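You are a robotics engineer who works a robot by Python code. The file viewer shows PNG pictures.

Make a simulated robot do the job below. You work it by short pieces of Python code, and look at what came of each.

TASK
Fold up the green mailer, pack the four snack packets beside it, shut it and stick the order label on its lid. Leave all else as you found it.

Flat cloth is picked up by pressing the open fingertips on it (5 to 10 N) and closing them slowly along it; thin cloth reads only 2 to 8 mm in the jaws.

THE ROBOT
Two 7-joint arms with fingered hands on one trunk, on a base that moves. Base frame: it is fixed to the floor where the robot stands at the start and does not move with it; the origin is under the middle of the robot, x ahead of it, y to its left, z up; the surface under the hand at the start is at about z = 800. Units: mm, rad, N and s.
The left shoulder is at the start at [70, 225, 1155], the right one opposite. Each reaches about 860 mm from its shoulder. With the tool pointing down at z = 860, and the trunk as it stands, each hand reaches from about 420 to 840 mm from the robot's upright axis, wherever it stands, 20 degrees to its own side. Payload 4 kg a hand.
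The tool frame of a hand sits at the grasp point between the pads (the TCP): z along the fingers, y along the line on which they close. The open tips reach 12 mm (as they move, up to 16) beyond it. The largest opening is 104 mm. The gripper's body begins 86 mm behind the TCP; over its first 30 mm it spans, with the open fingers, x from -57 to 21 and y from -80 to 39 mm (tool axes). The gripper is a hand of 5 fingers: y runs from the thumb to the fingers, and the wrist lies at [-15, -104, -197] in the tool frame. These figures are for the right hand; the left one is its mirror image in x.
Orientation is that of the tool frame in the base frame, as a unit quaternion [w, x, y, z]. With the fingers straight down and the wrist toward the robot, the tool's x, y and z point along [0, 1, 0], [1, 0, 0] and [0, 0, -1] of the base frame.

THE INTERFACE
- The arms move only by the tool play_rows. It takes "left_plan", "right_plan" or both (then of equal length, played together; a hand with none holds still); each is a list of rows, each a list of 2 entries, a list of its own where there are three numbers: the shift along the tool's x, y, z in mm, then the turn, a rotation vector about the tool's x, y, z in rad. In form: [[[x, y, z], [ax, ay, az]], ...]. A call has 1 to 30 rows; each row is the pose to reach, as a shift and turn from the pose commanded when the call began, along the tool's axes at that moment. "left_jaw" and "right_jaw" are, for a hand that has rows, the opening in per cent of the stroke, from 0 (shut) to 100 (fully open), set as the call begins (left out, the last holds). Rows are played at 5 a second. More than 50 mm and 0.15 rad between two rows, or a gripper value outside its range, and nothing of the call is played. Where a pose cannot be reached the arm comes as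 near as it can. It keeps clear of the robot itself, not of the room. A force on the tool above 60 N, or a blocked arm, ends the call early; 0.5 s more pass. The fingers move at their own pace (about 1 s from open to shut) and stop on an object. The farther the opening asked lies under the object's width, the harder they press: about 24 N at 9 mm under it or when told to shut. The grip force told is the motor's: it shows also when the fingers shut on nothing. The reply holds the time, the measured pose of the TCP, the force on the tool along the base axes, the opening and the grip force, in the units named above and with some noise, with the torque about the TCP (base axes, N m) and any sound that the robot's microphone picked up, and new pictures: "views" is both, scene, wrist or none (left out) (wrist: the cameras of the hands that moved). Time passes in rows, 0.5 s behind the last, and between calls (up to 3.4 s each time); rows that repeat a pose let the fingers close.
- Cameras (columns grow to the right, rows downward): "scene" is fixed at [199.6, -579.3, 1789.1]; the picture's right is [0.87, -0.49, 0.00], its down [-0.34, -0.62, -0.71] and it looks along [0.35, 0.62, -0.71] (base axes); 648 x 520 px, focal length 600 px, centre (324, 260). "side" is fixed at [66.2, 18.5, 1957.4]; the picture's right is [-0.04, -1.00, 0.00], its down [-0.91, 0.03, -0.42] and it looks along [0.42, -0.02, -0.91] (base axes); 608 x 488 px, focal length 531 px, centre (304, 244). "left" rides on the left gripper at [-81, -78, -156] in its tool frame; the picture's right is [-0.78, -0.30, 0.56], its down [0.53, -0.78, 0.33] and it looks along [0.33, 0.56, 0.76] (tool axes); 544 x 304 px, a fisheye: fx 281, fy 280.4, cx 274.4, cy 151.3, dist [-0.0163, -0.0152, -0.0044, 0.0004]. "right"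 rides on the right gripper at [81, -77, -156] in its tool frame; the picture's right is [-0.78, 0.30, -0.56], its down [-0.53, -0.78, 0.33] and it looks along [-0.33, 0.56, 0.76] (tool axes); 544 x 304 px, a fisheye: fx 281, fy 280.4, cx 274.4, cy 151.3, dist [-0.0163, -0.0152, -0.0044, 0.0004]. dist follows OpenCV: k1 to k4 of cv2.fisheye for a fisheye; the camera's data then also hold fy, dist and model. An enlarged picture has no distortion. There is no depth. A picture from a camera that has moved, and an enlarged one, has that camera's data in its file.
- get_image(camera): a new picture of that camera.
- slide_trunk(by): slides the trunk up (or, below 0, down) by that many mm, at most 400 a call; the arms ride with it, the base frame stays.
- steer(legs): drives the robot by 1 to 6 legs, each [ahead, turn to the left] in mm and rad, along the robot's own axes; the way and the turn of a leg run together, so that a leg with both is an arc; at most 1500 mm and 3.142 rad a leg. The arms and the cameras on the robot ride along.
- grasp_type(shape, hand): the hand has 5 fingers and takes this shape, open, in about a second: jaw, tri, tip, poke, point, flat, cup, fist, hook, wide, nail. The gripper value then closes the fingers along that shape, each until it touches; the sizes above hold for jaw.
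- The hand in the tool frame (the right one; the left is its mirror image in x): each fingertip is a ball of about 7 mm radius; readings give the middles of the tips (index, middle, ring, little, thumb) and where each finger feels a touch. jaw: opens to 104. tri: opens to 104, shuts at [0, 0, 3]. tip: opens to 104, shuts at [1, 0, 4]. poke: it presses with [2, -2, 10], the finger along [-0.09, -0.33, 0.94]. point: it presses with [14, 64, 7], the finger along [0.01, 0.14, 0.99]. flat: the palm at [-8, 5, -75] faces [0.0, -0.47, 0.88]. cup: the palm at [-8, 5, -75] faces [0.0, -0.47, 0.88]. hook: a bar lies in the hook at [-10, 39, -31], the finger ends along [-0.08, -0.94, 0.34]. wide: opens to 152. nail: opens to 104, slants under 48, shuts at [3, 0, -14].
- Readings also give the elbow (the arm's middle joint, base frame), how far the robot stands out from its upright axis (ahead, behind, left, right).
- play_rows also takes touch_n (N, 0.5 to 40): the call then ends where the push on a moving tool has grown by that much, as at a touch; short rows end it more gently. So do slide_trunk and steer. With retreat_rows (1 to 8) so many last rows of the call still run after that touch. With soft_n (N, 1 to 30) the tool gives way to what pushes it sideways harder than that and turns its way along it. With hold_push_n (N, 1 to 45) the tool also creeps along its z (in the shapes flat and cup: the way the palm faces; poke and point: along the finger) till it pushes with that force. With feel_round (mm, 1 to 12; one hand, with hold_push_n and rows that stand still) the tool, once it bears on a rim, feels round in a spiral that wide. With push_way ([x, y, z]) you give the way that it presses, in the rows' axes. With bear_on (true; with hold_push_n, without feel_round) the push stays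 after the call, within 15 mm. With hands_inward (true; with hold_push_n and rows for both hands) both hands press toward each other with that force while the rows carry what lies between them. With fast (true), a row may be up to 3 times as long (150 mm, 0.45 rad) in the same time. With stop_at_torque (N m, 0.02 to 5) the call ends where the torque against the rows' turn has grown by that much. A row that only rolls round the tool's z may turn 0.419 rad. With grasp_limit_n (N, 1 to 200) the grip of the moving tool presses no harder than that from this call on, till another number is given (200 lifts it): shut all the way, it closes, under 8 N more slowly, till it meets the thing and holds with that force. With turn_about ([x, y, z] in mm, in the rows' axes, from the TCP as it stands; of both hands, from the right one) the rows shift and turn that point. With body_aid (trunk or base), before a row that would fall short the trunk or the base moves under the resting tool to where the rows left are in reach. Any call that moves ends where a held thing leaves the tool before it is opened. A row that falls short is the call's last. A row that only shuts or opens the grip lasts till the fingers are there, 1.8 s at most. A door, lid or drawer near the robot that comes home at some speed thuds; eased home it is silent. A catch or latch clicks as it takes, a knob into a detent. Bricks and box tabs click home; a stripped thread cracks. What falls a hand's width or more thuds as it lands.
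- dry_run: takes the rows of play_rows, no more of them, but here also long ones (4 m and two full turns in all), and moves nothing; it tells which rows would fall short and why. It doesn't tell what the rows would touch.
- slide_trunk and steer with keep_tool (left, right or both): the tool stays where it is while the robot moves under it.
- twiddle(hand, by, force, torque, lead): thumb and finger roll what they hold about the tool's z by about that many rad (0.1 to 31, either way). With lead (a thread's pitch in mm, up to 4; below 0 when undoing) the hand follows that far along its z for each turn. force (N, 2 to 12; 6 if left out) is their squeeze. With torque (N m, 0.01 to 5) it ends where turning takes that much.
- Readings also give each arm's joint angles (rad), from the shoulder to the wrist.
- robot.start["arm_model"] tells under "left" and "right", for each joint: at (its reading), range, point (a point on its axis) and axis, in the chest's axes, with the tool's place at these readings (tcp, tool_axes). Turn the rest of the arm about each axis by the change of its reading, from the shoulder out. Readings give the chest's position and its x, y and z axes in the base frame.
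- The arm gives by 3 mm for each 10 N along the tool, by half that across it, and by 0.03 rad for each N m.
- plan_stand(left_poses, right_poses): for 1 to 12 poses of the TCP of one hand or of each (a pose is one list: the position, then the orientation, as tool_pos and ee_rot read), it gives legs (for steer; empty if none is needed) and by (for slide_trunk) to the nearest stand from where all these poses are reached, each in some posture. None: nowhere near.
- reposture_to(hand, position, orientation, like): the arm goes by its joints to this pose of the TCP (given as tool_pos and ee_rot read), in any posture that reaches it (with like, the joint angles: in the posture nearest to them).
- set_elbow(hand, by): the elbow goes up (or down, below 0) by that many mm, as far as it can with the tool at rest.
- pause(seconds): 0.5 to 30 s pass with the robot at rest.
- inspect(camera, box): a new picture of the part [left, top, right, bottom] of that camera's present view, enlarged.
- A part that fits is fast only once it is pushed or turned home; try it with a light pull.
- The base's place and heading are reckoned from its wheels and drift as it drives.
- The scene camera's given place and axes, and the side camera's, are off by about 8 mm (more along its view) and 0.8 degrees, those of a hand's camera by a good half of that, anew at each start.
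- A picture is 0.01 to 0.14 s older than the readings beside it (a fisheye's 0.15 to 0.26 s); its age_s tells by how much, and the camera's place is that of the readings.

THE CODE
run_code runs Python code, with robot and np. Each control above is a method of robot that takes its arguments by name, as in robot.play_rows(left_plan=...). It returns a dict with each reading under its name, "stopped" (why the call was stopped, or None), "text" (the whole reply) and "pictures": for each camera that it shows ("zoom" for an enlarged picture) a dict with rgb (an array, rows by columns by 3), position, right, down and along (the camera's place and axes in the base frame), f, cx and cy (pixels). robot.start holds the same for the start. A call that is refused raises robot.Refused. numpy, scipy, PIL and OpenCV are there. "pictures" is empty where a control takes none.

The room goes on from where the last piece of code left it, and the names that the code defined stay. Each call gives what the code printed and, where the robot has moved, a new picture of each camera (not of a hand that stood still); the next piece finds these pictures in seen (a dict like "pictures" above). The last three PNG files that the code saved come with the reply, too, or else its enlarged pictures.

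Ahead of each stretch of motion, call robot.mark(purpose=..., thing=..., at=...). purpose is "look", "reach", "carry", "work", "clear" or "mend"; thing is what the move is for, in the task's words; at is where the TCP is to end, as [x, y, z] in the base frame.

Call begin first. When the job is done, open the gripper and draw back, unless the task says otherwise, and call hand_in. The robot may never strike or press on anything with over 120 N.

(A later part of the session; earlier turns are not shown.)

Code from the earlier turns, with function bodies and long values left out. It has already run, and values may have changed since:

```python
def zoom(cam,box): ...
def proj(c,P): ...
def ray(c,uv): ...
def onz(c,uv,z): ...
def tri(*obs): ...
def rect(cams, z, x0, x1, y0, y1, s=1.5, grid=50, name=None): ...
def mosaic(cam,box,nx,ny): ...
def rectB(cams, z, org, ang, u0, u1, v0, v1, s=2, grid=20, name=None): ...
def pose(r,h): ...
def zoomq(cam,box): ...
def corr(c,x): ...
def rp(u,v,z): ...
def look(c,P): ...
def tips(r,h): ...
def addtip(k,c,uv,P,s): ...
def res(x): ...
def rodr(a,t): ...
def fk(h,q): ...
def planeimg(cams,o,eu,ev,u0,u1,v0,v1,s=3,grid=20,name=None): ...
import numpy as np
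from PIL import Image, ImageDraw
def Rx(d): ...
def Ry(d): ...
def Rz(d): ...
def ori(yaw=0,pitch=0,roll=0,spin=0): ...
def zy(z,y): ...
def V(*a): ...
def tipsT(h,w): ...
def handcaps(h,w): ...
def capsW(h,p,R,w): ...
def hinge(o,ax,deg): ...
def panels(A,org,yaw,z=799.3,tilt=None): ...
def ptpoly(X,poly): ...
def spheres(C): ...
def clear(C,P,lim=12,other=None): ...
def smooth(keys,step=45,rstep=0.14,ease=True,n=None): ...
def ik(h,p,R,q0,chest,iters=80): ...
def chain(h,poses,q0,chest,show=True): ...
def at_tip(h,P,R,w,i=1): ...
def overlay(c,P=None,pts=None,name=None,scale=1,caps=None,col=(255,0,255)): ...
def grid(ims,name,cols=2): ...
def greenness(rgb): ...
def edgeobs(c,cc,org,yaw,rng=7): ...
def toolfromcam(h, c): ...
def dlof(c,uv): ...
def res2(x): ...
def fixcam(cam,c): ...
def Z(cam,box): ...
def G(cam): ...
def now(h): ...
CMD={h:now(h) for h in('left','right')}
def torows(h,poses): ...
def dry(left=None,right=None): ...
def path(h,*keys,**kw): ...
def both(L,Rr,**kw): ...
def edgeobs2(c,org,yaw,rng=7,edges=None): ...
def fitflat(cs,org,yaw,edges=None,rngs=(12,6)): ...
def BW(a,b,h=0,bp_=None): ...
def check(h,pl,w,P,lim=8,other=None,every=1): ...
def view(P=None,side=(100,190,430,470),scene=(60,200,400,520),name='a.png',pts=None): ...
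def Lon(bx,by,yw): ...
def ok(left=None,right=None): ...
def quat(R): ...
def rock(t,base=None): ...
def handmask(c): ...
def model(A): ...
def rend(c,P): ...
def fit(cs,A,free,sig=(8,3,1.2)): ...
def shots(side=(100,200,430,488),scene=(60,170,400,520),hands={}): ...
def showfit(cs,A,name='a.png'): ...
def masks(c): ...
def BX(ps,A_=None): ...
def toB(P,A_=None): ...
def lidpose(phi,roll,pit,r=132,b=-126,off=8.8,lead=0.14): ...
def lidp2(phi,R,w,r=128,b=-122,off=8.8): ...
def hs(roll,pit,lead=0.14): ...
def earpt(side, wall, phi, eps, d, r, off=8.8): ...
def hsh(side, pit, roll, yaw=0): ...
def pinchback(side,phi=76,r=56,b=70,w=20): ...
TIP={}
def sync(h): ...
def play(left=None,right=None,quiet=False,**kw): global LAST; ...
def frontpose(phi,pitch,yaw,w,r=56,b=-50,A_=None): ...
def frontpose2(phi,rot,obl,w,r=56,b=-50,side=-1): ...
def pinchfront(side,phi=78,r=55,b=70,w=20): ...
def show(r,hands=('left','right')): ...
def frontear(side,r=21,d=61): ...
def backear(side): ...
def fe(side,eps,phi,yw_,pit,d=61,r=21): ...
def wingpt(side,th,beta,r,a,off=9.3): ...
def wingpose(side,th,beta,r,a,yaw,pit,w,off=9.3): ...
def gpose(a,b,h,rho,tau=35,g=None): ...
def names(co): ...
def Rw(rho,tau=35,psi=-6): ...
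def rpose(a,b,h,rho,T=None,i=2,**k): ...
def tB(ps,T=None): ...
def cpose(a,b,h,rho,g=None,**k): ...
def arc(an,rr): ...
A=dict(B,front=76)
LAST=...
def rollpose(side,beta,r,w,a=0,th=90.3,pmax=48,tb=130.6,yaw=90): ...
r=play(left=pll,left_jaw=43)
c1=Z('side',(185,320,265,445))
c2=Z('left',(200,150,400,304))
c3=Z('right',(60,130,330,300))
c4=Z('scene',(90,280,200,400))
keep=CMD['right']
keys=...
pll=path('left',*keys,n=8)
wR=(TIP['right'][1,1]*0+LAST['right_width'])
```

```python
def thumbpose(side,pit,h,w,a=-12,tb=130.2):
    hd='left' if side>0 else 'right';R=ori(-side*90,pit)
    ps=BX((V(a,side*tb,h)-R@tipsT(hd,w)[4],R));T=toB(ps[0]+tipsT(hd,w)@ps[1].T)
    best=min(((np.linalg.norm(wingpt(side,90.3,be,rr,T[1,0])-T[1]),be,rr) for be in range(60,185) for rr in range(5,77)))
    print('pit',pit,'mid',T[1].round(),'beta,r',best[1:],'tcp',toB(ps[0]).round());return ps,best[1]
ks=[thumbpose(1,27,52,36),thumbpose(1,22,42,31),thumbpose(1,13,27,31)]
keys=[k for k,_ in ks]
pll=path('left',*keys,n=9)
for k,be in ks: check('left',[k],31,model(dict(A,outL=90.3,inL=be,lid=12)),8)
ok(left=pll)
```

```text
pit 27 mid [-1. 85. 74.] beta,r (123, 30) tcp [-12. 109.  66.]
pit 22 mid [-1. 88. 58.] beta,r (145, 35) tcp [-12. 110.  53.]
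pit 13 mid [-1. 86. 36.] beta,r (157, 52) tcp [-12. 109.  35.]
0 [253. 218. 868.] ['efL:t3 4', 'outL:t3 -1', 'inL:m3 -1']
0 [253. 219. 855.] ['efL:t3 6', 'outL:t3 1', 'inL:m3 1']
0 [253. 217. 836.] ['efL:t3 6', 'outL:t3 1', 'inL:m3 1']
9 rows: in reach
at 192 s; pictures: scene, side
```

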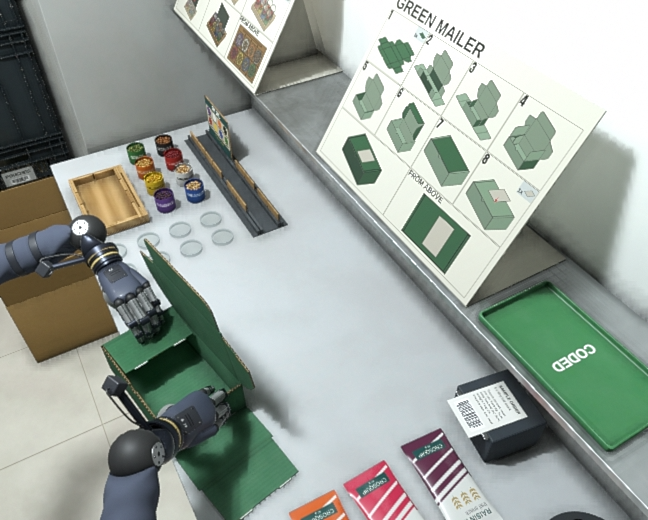

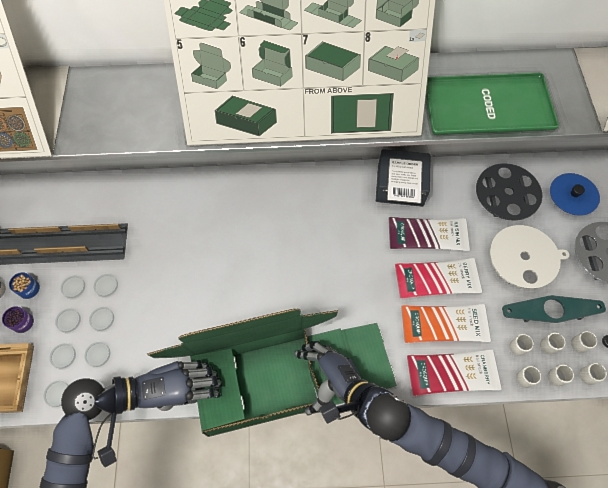

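```python
robot.mark(purpose='work',thing='green mailer: left inner wall',at=keys[-1][0].round().tolist())
r=play(left=pll,left_jaw=30)
print(toB(tips(r,'left')),r['left_fingertips']);print(toB(tips(r,'right')))
c1=Z('side',(185,320,265,445));c2=Z('left',(200,150,400,304));c3=Z('right',(60,130,330,300));c4=Z('scene',(90,280,200,400))
grid([overlay(c) for c in (c1,c2,c3,c4)],'a.png')
```

```text
left cmd-plan [0. 0. 0.] act-cmd [0.2 3.5 3.3]
t 194.4 stopped None
left [253.6 220.8 839.8] F [-2.   5.   5.7] M [0.03, 0.02, 0.02] w 29.4 g 4.4 q [ 0.5  0.8 -0.5  1.6  1.7 -1.3 -1.1]
right [273.   16.4 872.3] F [ 2.3 -0.1 10.2] M [-0.45, -0.77, -0.03] w 91.6 g 0.0 q [ 0.8  0.5 -1.   1.9  0.7 -1.   1.2]
left_touch: [[-6.4, 15.6, 5.1], -, -, -, [-0.3, -12.5, 3.1]] | right_touch: [-, [-11.6, 63.8, -9.1], [-24.8, 63.8, 6.3], -, [0.6, -49.8, 1.3]]
[[-16.9  90.8  38.5]
 [ -0.3  89.4  40.1]
 [ 16.6  90.3  43.7]
 [ 30.8  93.7  54.7]
 [-11.7 127.9  32.3]] [[-5.9, 20.7, 4.4], [10.7, 22.5, 3.2], [27.6, 22.5, -0.4], [41.9, 21.8, -11.8], [-0.5, -16.8, 2.0]]
[[  29.7  -89.6   72.7]
 [  30.7 -100.1   64. ]
 [  31.6 -120.2   56. ]
 [  25.  -141.9   62.9]
 [ -83.4  -89.6   69. ]]
at 195 s; pictures: scene, left, side, a.png
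```

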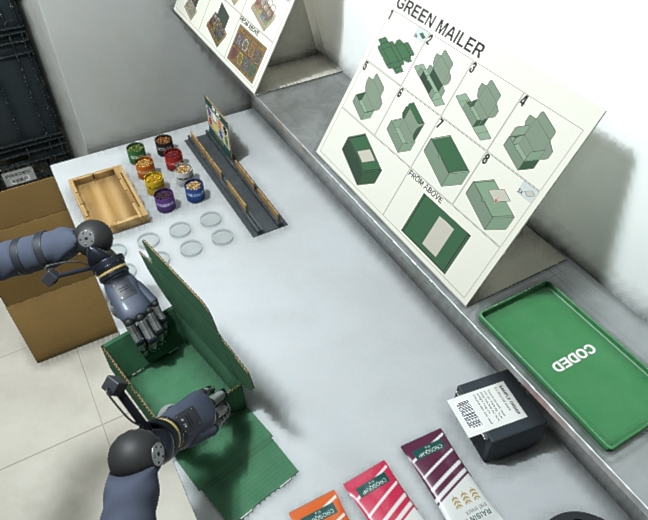

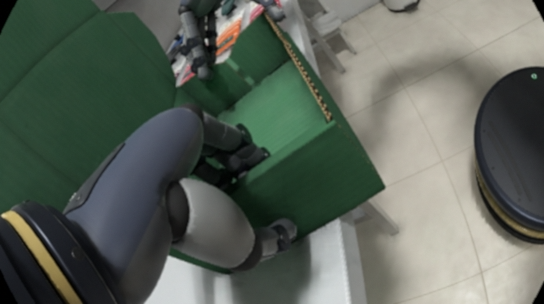

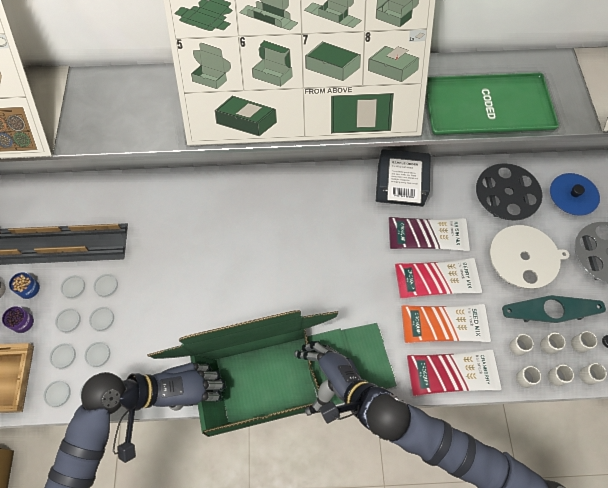

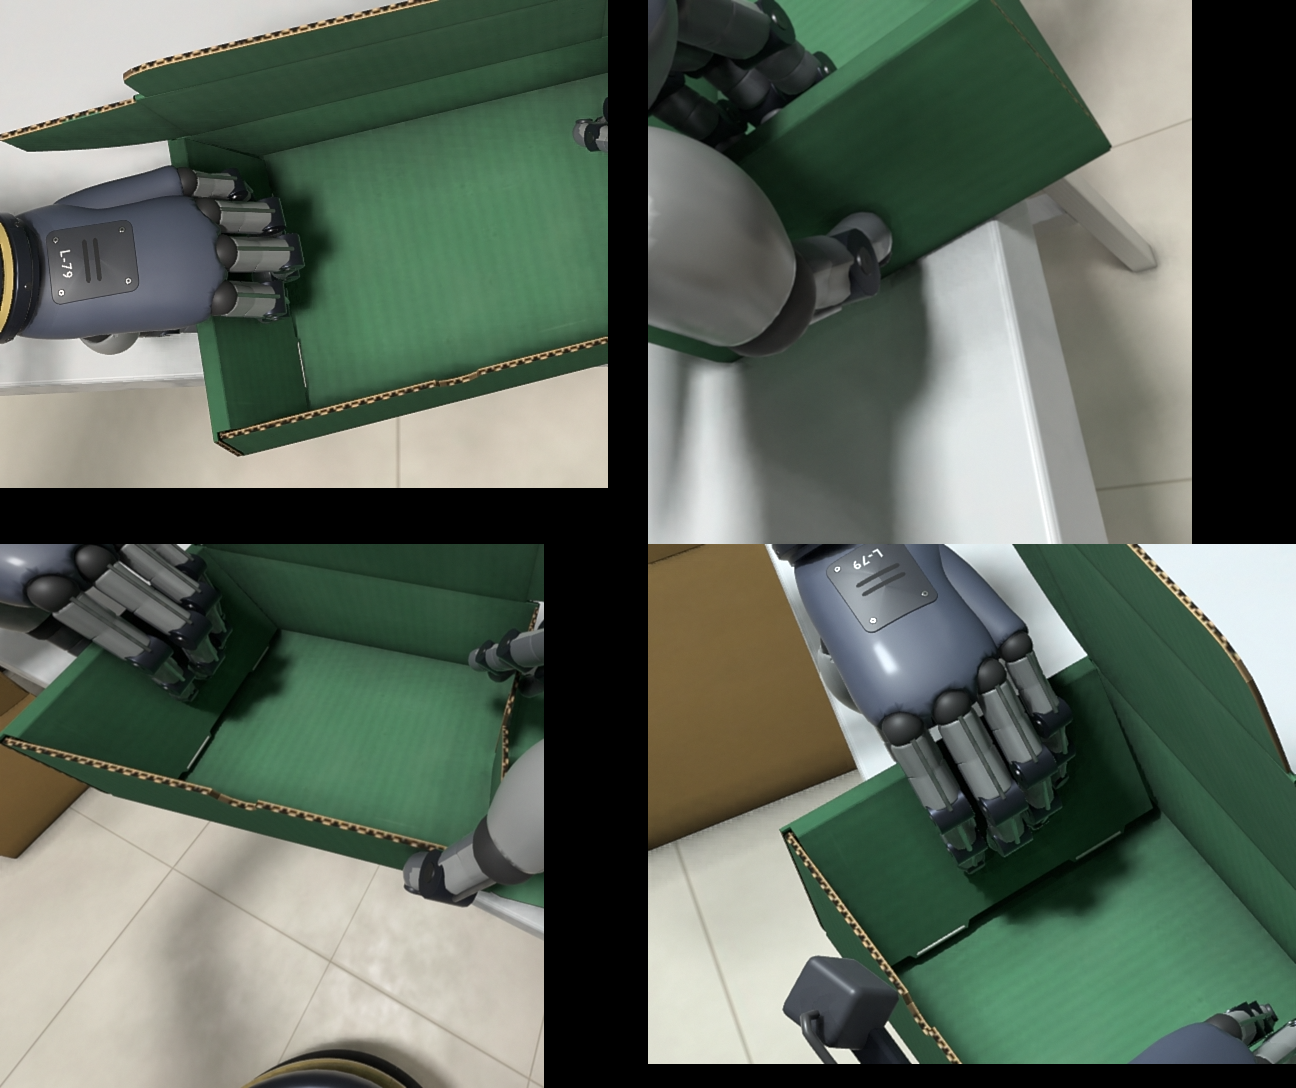

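```python
k=BX((V(-13,118.5,34),ori(-90,10)))
pll=path('left',k,n=3)+[k]*4
robot.mark(purpose='work',thing='green mailer: left tabs into slots',at=k[0].round().tolist())
r=play(left=pll,left_jaw=0)
print(toB(tips(r,'left')),r['left_fingertips']);print(toB(tips(r,'right')))
c1=Z('side',(185,320,265,445));c2=Z('left',(200,150,400,304));c3=Z('right',(130,150,240,250));c4=Z('scene',(90,280,200,400))
grid([overlay(c) for c in (c1,c2,c3,c4)],'a.png')
```

```text
left cmd-plan [0. 0. 0.] act-cmd [ 0.2 -3.1  0.3]
t 196.5 stopped None
left [250.8 223.8 836. ] F [ 0.9 -3.9  0.4] M [-0.09, -0.04, -0.06] w 22.1 g 23.3 q [ 0.6  0.8 -0.5  1.6  1.7 -1.3 -1.1]
right [272.7  15.9 872.5] F [ 0.2 -0.2 11.5] M [-0.49, -0.81, 0.0] w 92.9 g 0.0 q [ 0.8  0.5 -1.   1.9  0.7 -1.   1.2]
left_mean force: [1.06, -4.23, 0.82] | left_touch: [[-5.8, 15.9, 5.0], [10.0, 15.2, 2.9], [27.3, 15.3, 0.8], [42.6, 12.4, -10.9], [0.1, -7.4, 2.0]] | right_mean force: [0.53, 0.21, 12.05] | right_touch: [-, [-10.5, 63.9, -8.2], [-24.4, 63.7, 6.5], -, [0.9, -49.2, -0.9]]
[[-18.8  94.8  33.1]
 [ -2.6  95.4  34.6]
 [ 13.3  95.5  38.5]
 [ 28.9 100.3  49. ]
 [-13.8 127.1  30.4]] [[-5.3, 20.1, 4.8], [10.9, 19.7, 3.2], [26.8, 20.2, -0.7], [42.4, 17.2, -11.8], [-0.5, -12.2, 1.8]]
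[[  29.3  -90.1   72.8]
 [  29.4 -101.7   64.7]
 [  28.7 -120.3   55.9]
 [  24.6 -142.4   63.1]
 [ -83.6  -88.5   69.1]]
at 197 s; pictures: scene, left, side, a.png
```

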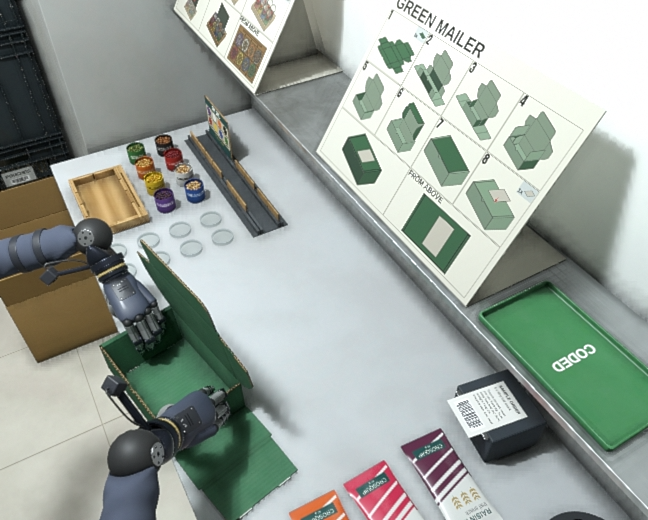

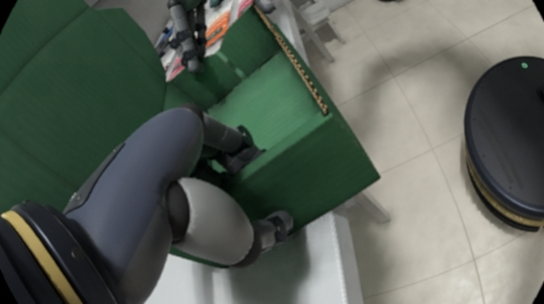

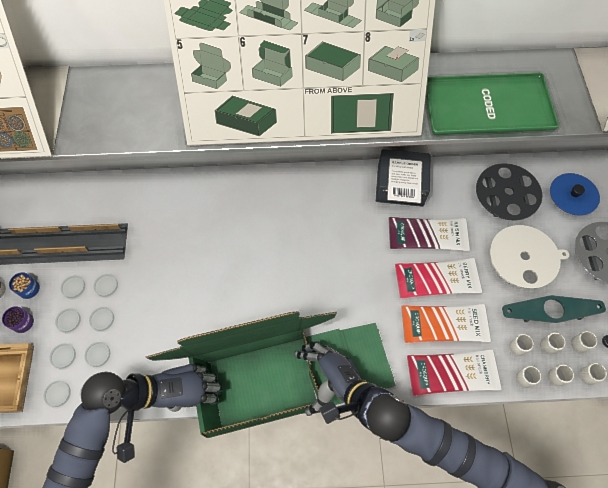

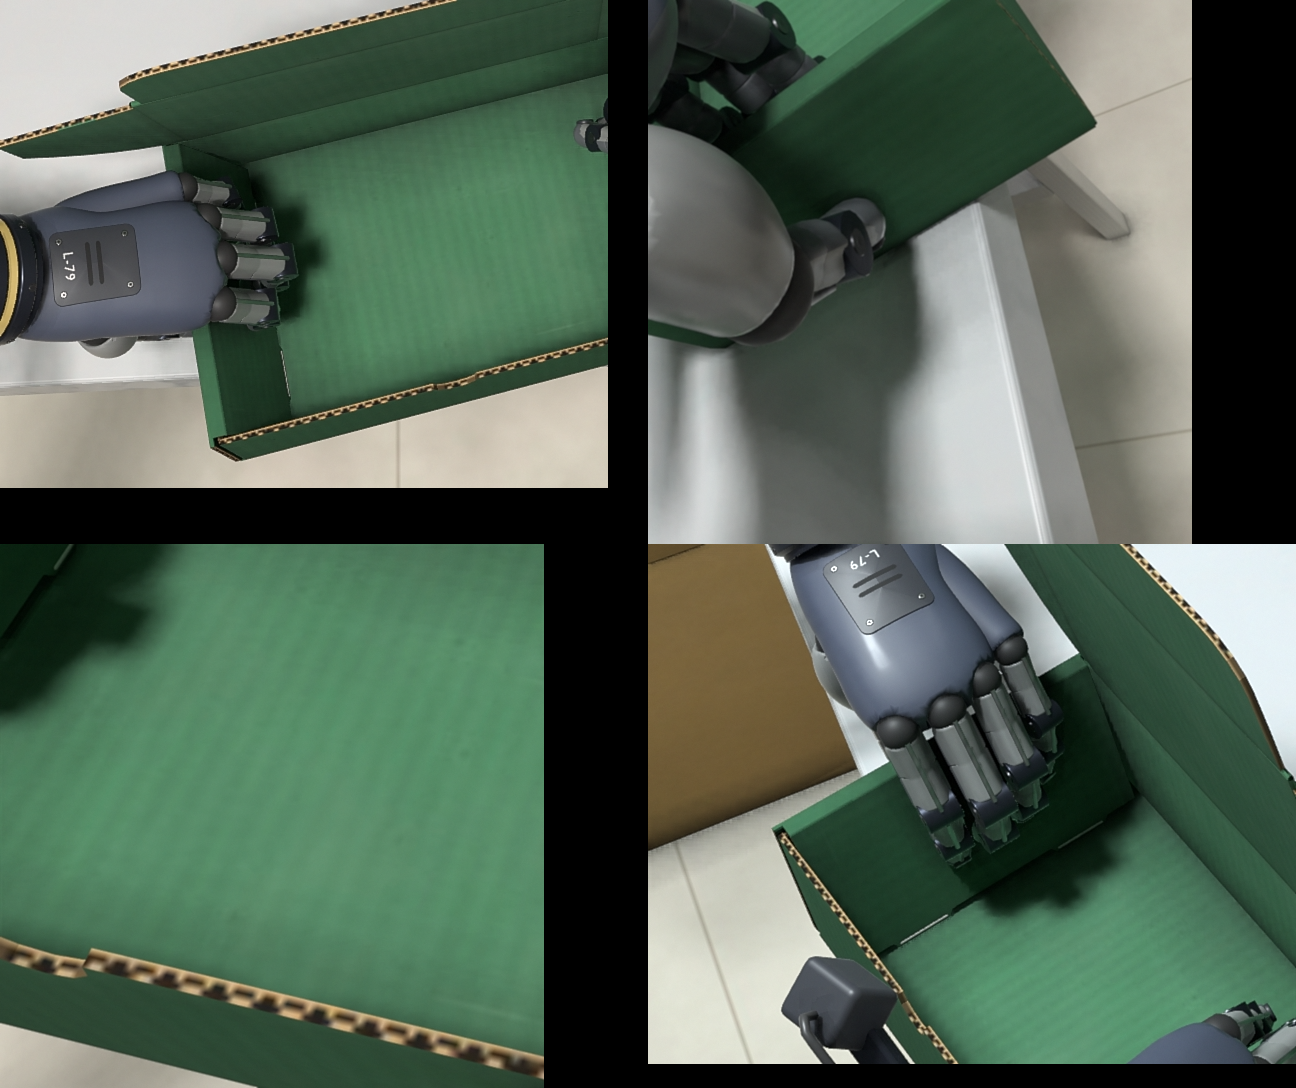

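```python
c1=Z('side',(205,405,235,440));c2=Z('left',(270,160,330,220));c3=Z('right',(95,150,155,215));c4=Z('scene',(125,350,175,390));c5=Z('scene',(95,330,135,365));c6=Z('side',(185,335,225,370))
def br(c,g=0.55):
    im=np.array(overlay(c)).astype(float)/255;return Image.fromarray((im**g*255).astype(np.uint8))
grid([br(c) for c in (c1,c2,c3,c4,c5,c6)],'a.png')
```

```text
at 199 s; pictures: a.png
```

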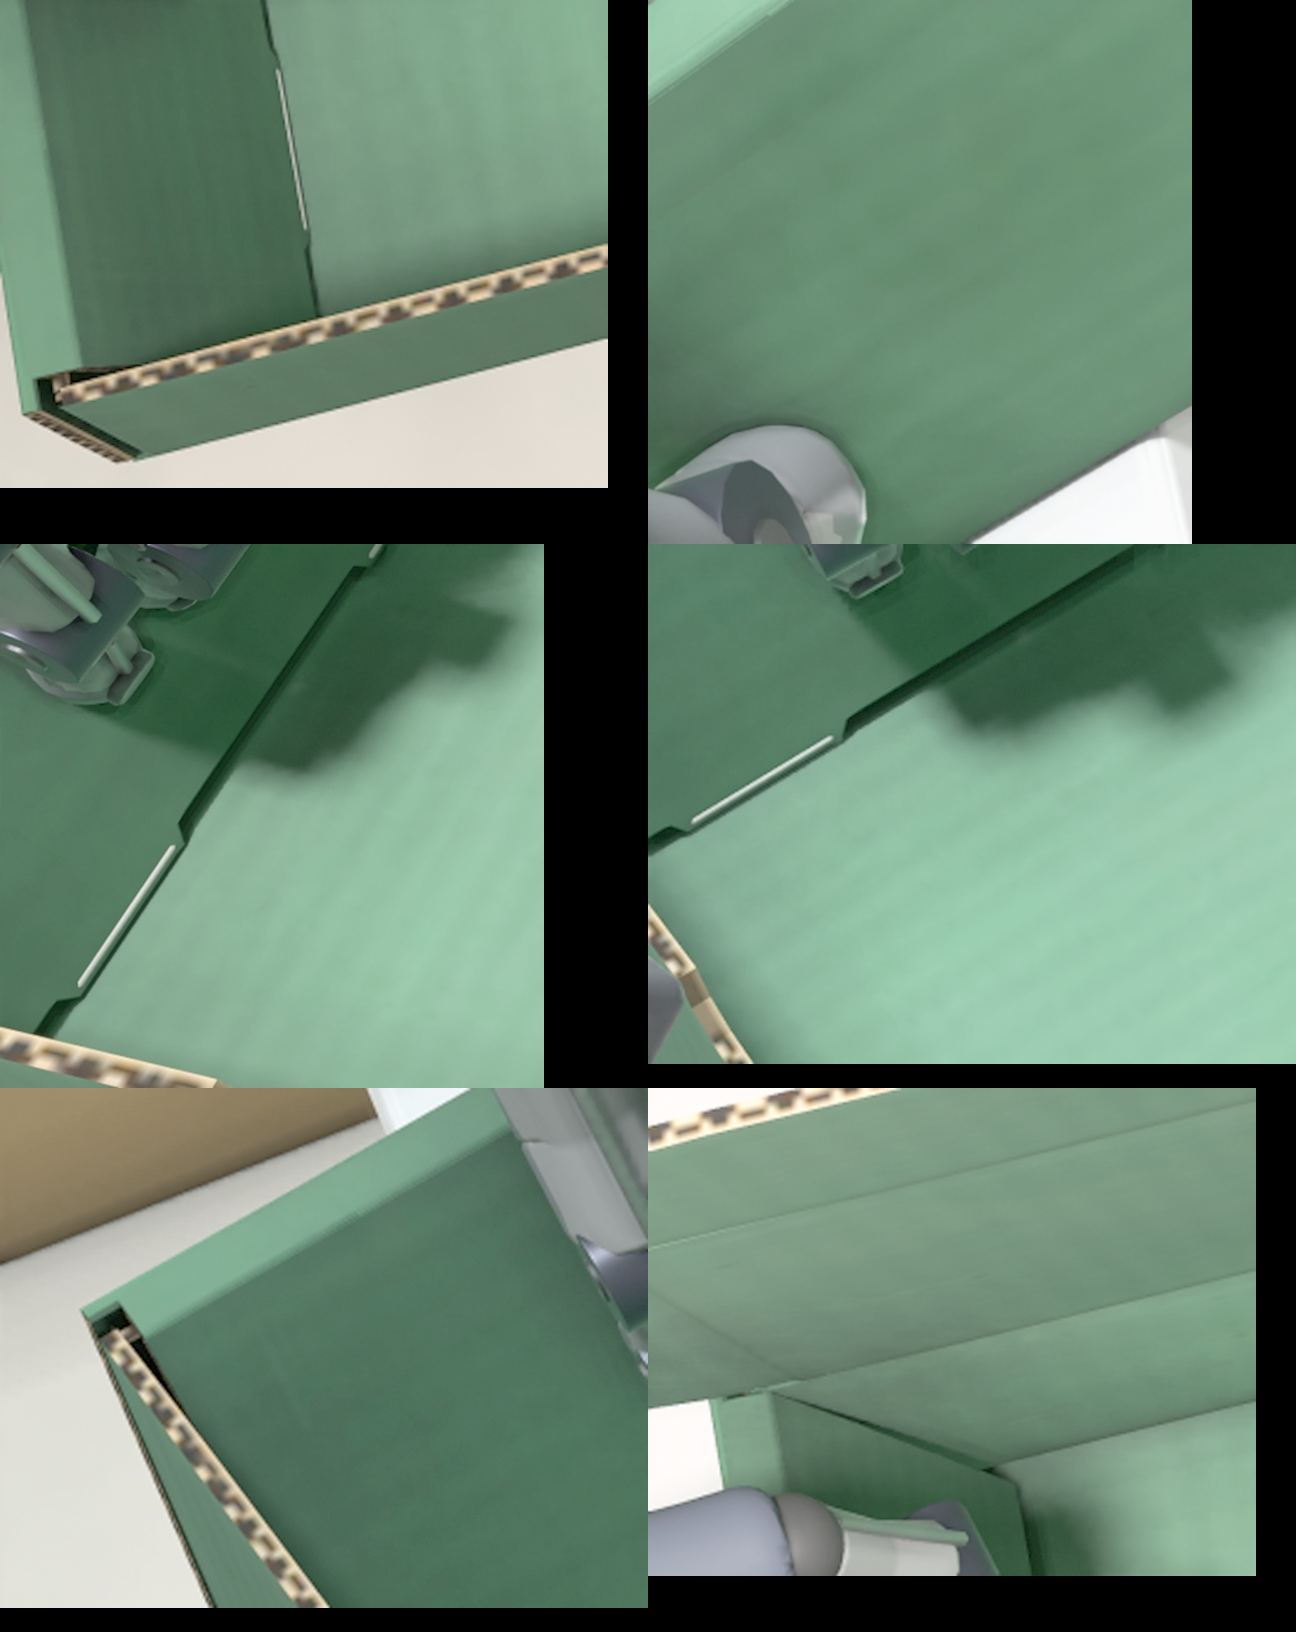

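```python
k=BX((V(-14,119,35),ori(-90,25)))
pll=path('left',k,n=5)+[k]*3
robot.mark(purpose='work',thing='green mailer: left tabs into slots',at=k[0].round().tolist())
r=play(left=pll)
print(toB(tips(r,'left')),r['left_fingertips']);print(toB(tips(r,'right')))
c1=Z('side',(185,320,265,445));c3=Z('right',(70,110,200,240));c4=Z('scene',(90,280,200,400));c5=Z('scene',(95,330,135,365))
grid([br(c,0.7) for c in (c1,c3,c4,c5)],'a.png')
```

```text
left cmd-plan [0. 0. 0.] act-cmd [-1.5  2.2  0.1]
t 201.4 stopped None
left [248.  229.4 836.8] F [-1.4  2.4 -0.1] M [0.34, 0.01, -0.19] w 20.9 g 24.0 q [ 0.4  0.8 -0.4  1.5  1.9 -1.3 -1.3]
right [272.9  16.4 872.4] F [ 0.1  0.2 12.1] M [-0.36, -0.87, -0.02] w 92.9 g 0.0 q [ 0.8  0.5 -1.   1.9  0.7 -1.   1.2]
left_mean force: [-0.48, 1.93, 0.02] | left_touch: [[-6.8, 13.2, 3.3], [10.5, 13.5, 1.6], [27.5, 12.6, -1.8], [42.3, 15.8, -13.2], [0.0, -5.6, 3.5]] | right_mean force: [-0.16, -0.71, 11.89] | right_touch: [-, [-10.9, 63.8, -7.7], [-23.5, 64.0, 4.8], -, [0.7, -49.6, 0.2]]
[[-21.4 103.6  38. ]
 [ -4.1 104.1  40.2]
 [ 11.8 104.6  42.4]
 [ 27.5 109.   54.6]
 [-15.1 131.1  30. ]] [[-6.2, 17.5, 4.7], [11.1, 17.9, 2.5], [27.0, 18.3, 0.2], [42.7, 19.3, -12.7], [0.0, -10.9, 0.7]]
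[[  29.6  -89.6   72.8]
 [  30.6 -101.    64.3]
 [  30.  -118.6   55.9]
 [  24.9 -142.    63. ]
 [ -84.3  -87.4   69.5]]
at 202 s; pictures: scene, left, side, a.png
```

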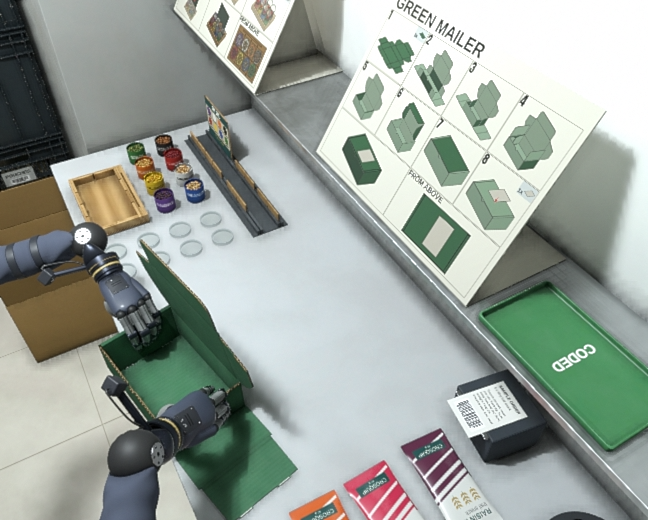

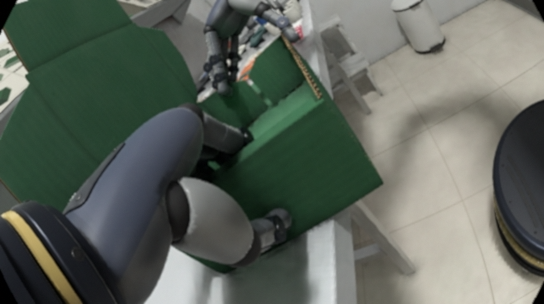

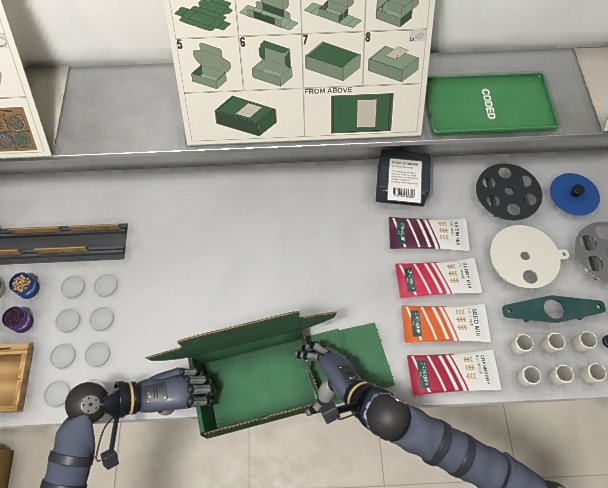

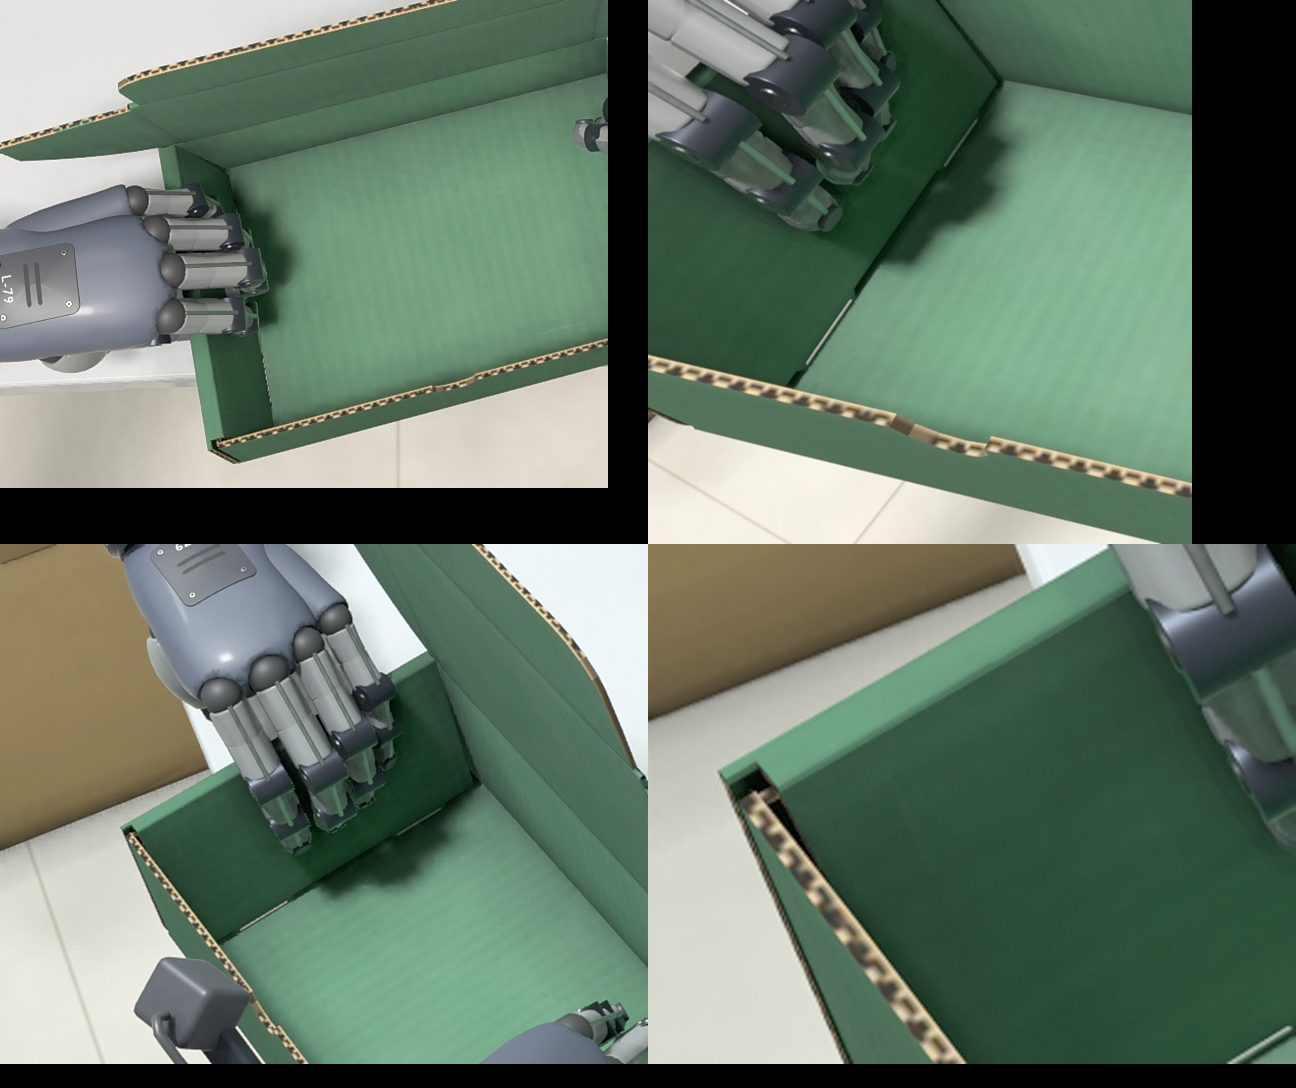

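```python
cs=shots();B=fit(cs,dict(A,outL=90,inL=170,lid=11),['x','y','yaw','lid'])
c1=Z('side',(185,320,265,445));c2=Z('side',(285,310,385,420));c4=Z('left',(270,150,400,260))
B=dict(A,x=282.6,y=114.5,yaw=10.6,outL=90,inL=170,lid=11)
grid([overlay(c,model(B)) for c in (c1,c2,c4)],'a.png')
print(toB(tips(r,'left'),B),toB(CMD['left'][0],B))
for pit,h in((0,13),(4,13),(10,14),(20,15)):
    k=BX((V(-13,117.5,h),ori(-90,pit)),B);print(pit,end=' ');check('left',[k],10,model(B),9)
```

```text
{'x': 280.8, 'y': 115.9, 'yaw': 11.4, 'lid': 8.3} cost 313
[[-19.3 101.5  38. ]
 [ -2.  101.8  40.2]
 [ 13.9 102.2  42.4]
 [ 29.7 106.5  54.6]
 [-12.8 128.9  30. ]] [-11.8 116.9  35. ]
0 0 [248. 228. 815.] ['base:m3 1', 'efL:m3 2', 'ebL:r3 3', 'outL:t3 0', 'stripL:t1 9', 'inL:m3 -8', 'table:m3 3']
4 0 [248. 228. 815.] ['base:m3 2', 'efL:m3 2', 'ebL:r3 3', 'outL:t3 0', 'stripL:l1 5', 'inL:m3 -8', 'table:t3 3']
10 0 [248. 228. 816.] ['base:t3 4', 'efL:m3 3', 'ebL:l1 1', 'outL:t3 -0', 'stripL:l1 -1', 'inL:i3 -8', 'table:t3 3']
20 0 [248. 228. 817.] ['base:t3 2', 'efL:i1 -1', 'ebL:l1 -8', 'outL:l1 -6', 'stripL:l1 -8', 'inL:l1 -10', 'table:t3 2']
at 206 s; pictures: a.png
```

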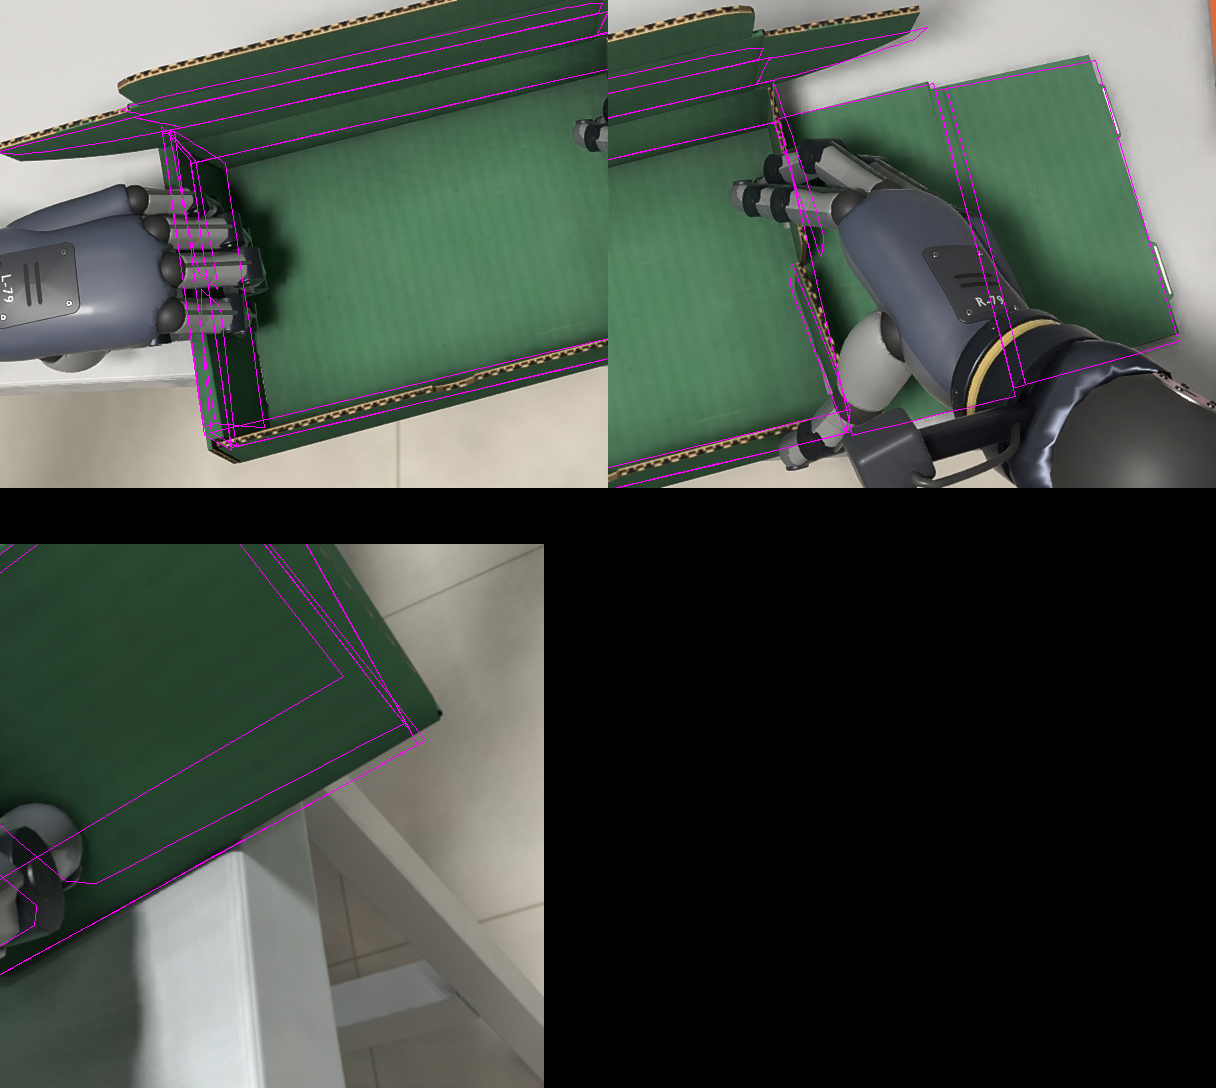

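```python
A.update(x=280.8,y=115.9,yaw=11.4,outL=90,inL=170,lid=9)
print(toB(CMD['left'][0]),toB(V(*r['left_tool_pos'])))
k1=BX((V(-11,116.5,11.5),ori(-90,-6)));k2=BX((V(-11,118,17),ori(-90,10)))
for k in(k1,k2): check('left',[k],12,model(A),9)
pll=path('left',k1,n=6)
assert ok(left=pll)
robot.mark(purpose='work',thing='green mailer: left tabs into slots',at=k2[0].round().tolist())
r=play(left=pll,grasp_limit_n=7)
print(toB(tips(r,'left')),r['left_fingertips'])
c3=Z('right',(70,110,200,240));c4=Z('scene',(90,280,200,400))
grid([br(c,0.7) for c in (c3,c4)],'a.png')
```

```text
[ -8.6 115.3  35. ] [ -9.7 117.7  35.1]
0 [247. 228. 813.] ['base:m3 -2', 'efL:i3 4', 'ebL:m3 4', 'dustL:wrist 7', 'outL:t3 1', 'stripL:t1 1', 'inL:r3 -8', 'table:m3 1']
0 [247. 229. 819.] ['base:t3 7', 'efL:i3 3', 'ebL:l1 1', 'outL:t3 1', 'stripL:l1 -1', 'inL:r3 -8', 'table:t3 6']
6 rows: in reach
left cmd-plan [0. 0. 0.] act-cmd [ 1.  -2.6  6.7]
t 210.0 stopped None
left [248.  225.3 819.9] F [ 1.2 -2.9  8.9] M [-0.11, -0.07, -0.01] w 20.8 g 7.6 q [ 0.7  0.8 -0.6  1.7  1.4 -1.4 -0.8]
right [272.6  15.8 872.3] F [ 1.   0.9 10.7] M [-0.46, -0.92, 0.05] w 91.5 g 0.1 q [ 0.8  0.5 -1.   1.9  0.6 -1.   1.2]
left_touch: [[-6.2, 12.6, 4.5], [10.3, 12.9, 4.4], [27.5, 12.2, 0.9], -, [-0.2, -8.2, 2.1]] | right_touch: [-, [-10.8, 64.6, -8.4], [-23.6, 64.5, 6.1], -, [1.6, -48.8, 0.9]]
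[[-17.5  95.9  12.9]
 [ -0.4  95.7  14. ]
 [ 16.5  97.3  16.7]
 [ 31.1  93.9  29.5]
 [-10.1 127.2  17. ]] [[-6.9, 18.3, 3.6], [10.2, 18.3, 2.6], [27.1, 16.4, 0.1], [41.8, 18.5, -12.8], [0.4, -13.3, 2.4]]
at 210 s; pictures: scene, left, side, a.png
```

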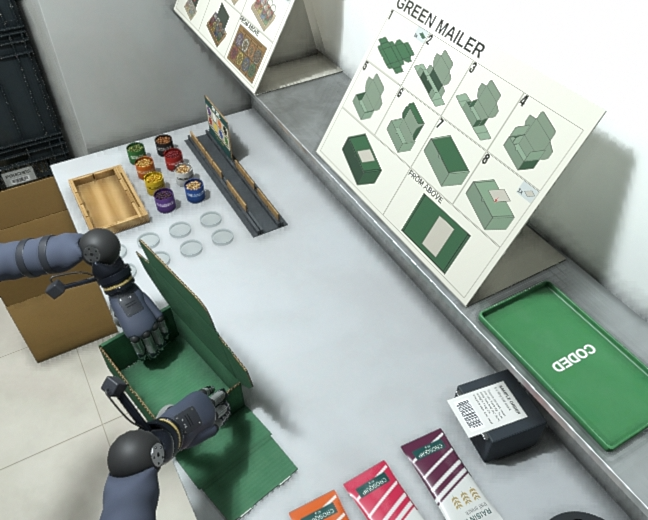

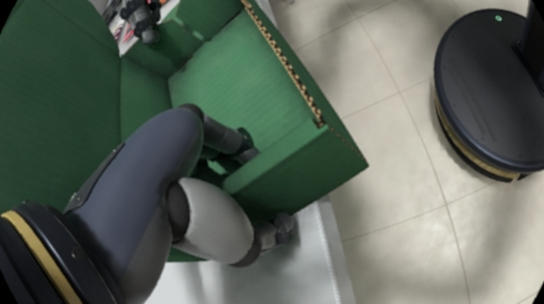

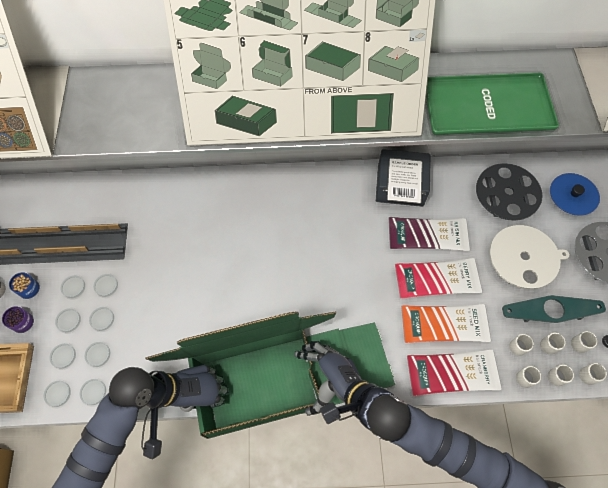

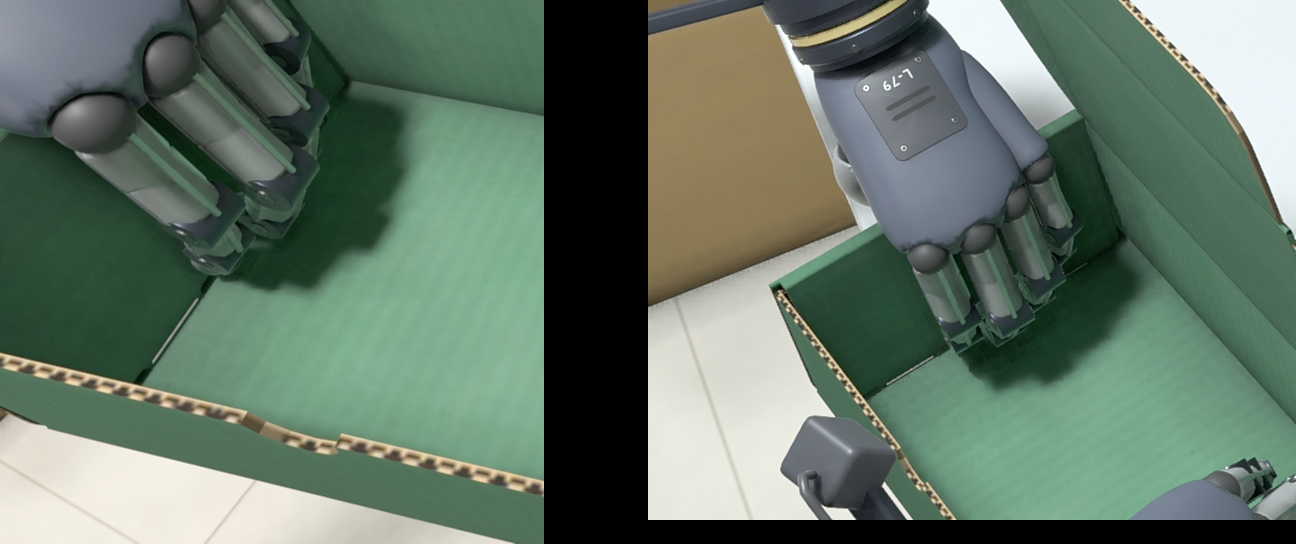

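```python
k15=BX((V(-11,116.5,16),ori(-90,-4)))
pll=[k15]+smooth([k15,k2],n=6)+[k2]*3
robot.mark(purpose='work',thing='green mailer: left tabs into slots',at=k2[0].round().tolist())
r=play(left=pll,grasp_limit_n=200,left_jaw=0)
print(toB(tips(r,'left')),r['left_fingertips'])
c3=Z('right',(70,110,200,240));c4=Z('scene',(90,280,200,400));c1=Z('side',(185,320,265,445))
grid([br(c,0.7) for c in (c3,c4,c1)],'a.png')
```

```text
left cmd-plan [0. 0. 0.] act-cmd [-0.3  1.2 -0.4]
t 212.5 stopped None
left [246.4 230.6 818.3] F [-0.9  2.  -0.4] M [0.17, 0.01, -0.12] w 14.5 g 24.3 q [ 0.5  0.8 -0.5  1.6  1.6 -1.3 -1.1]
right [273.2  15.9 872.6] F [ 2.   0.1 12.8] M [-0.42, -0.95, 0.03] w 92.1 g 0.0 q [ 0.8  0.5 -1.   1.9  0.6 -1.   1.2]
left_mean force: [-0.93, 1.96, -0.12] | left_touch: [[-6.5, 9.3, 1.4], [11.2, 9.6, 0.9], [26.9, 9.4, -2.1], [48.2, 18.3, -61.2], [-0.2, -0.6, 1.2]] | right_mean force: [0.95, -0.85, 12.24] | right_touch: [-, [-11.0, 64.3, -8.0], [-24.3, 63.8, 6.0], -, [1.2, -49.4, 1.1]]
[[-16.9 105.6  15.8]
 [ -0.1 105.8  16.7]
 [ 16.4 104.9  19.7]
 [ 30.6 102.8  32.3]
 [-10.8 124.8  14.6]] [[-5.7, 13.4, 3.1], [11.1, 13.2, 2.1], [27.6, 14.4, -0.7], [41.8, 18.5, -12.8], [0.2, -5.8, 1.1]]
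at 213 s; pictures: scene, left, side, a.png
```

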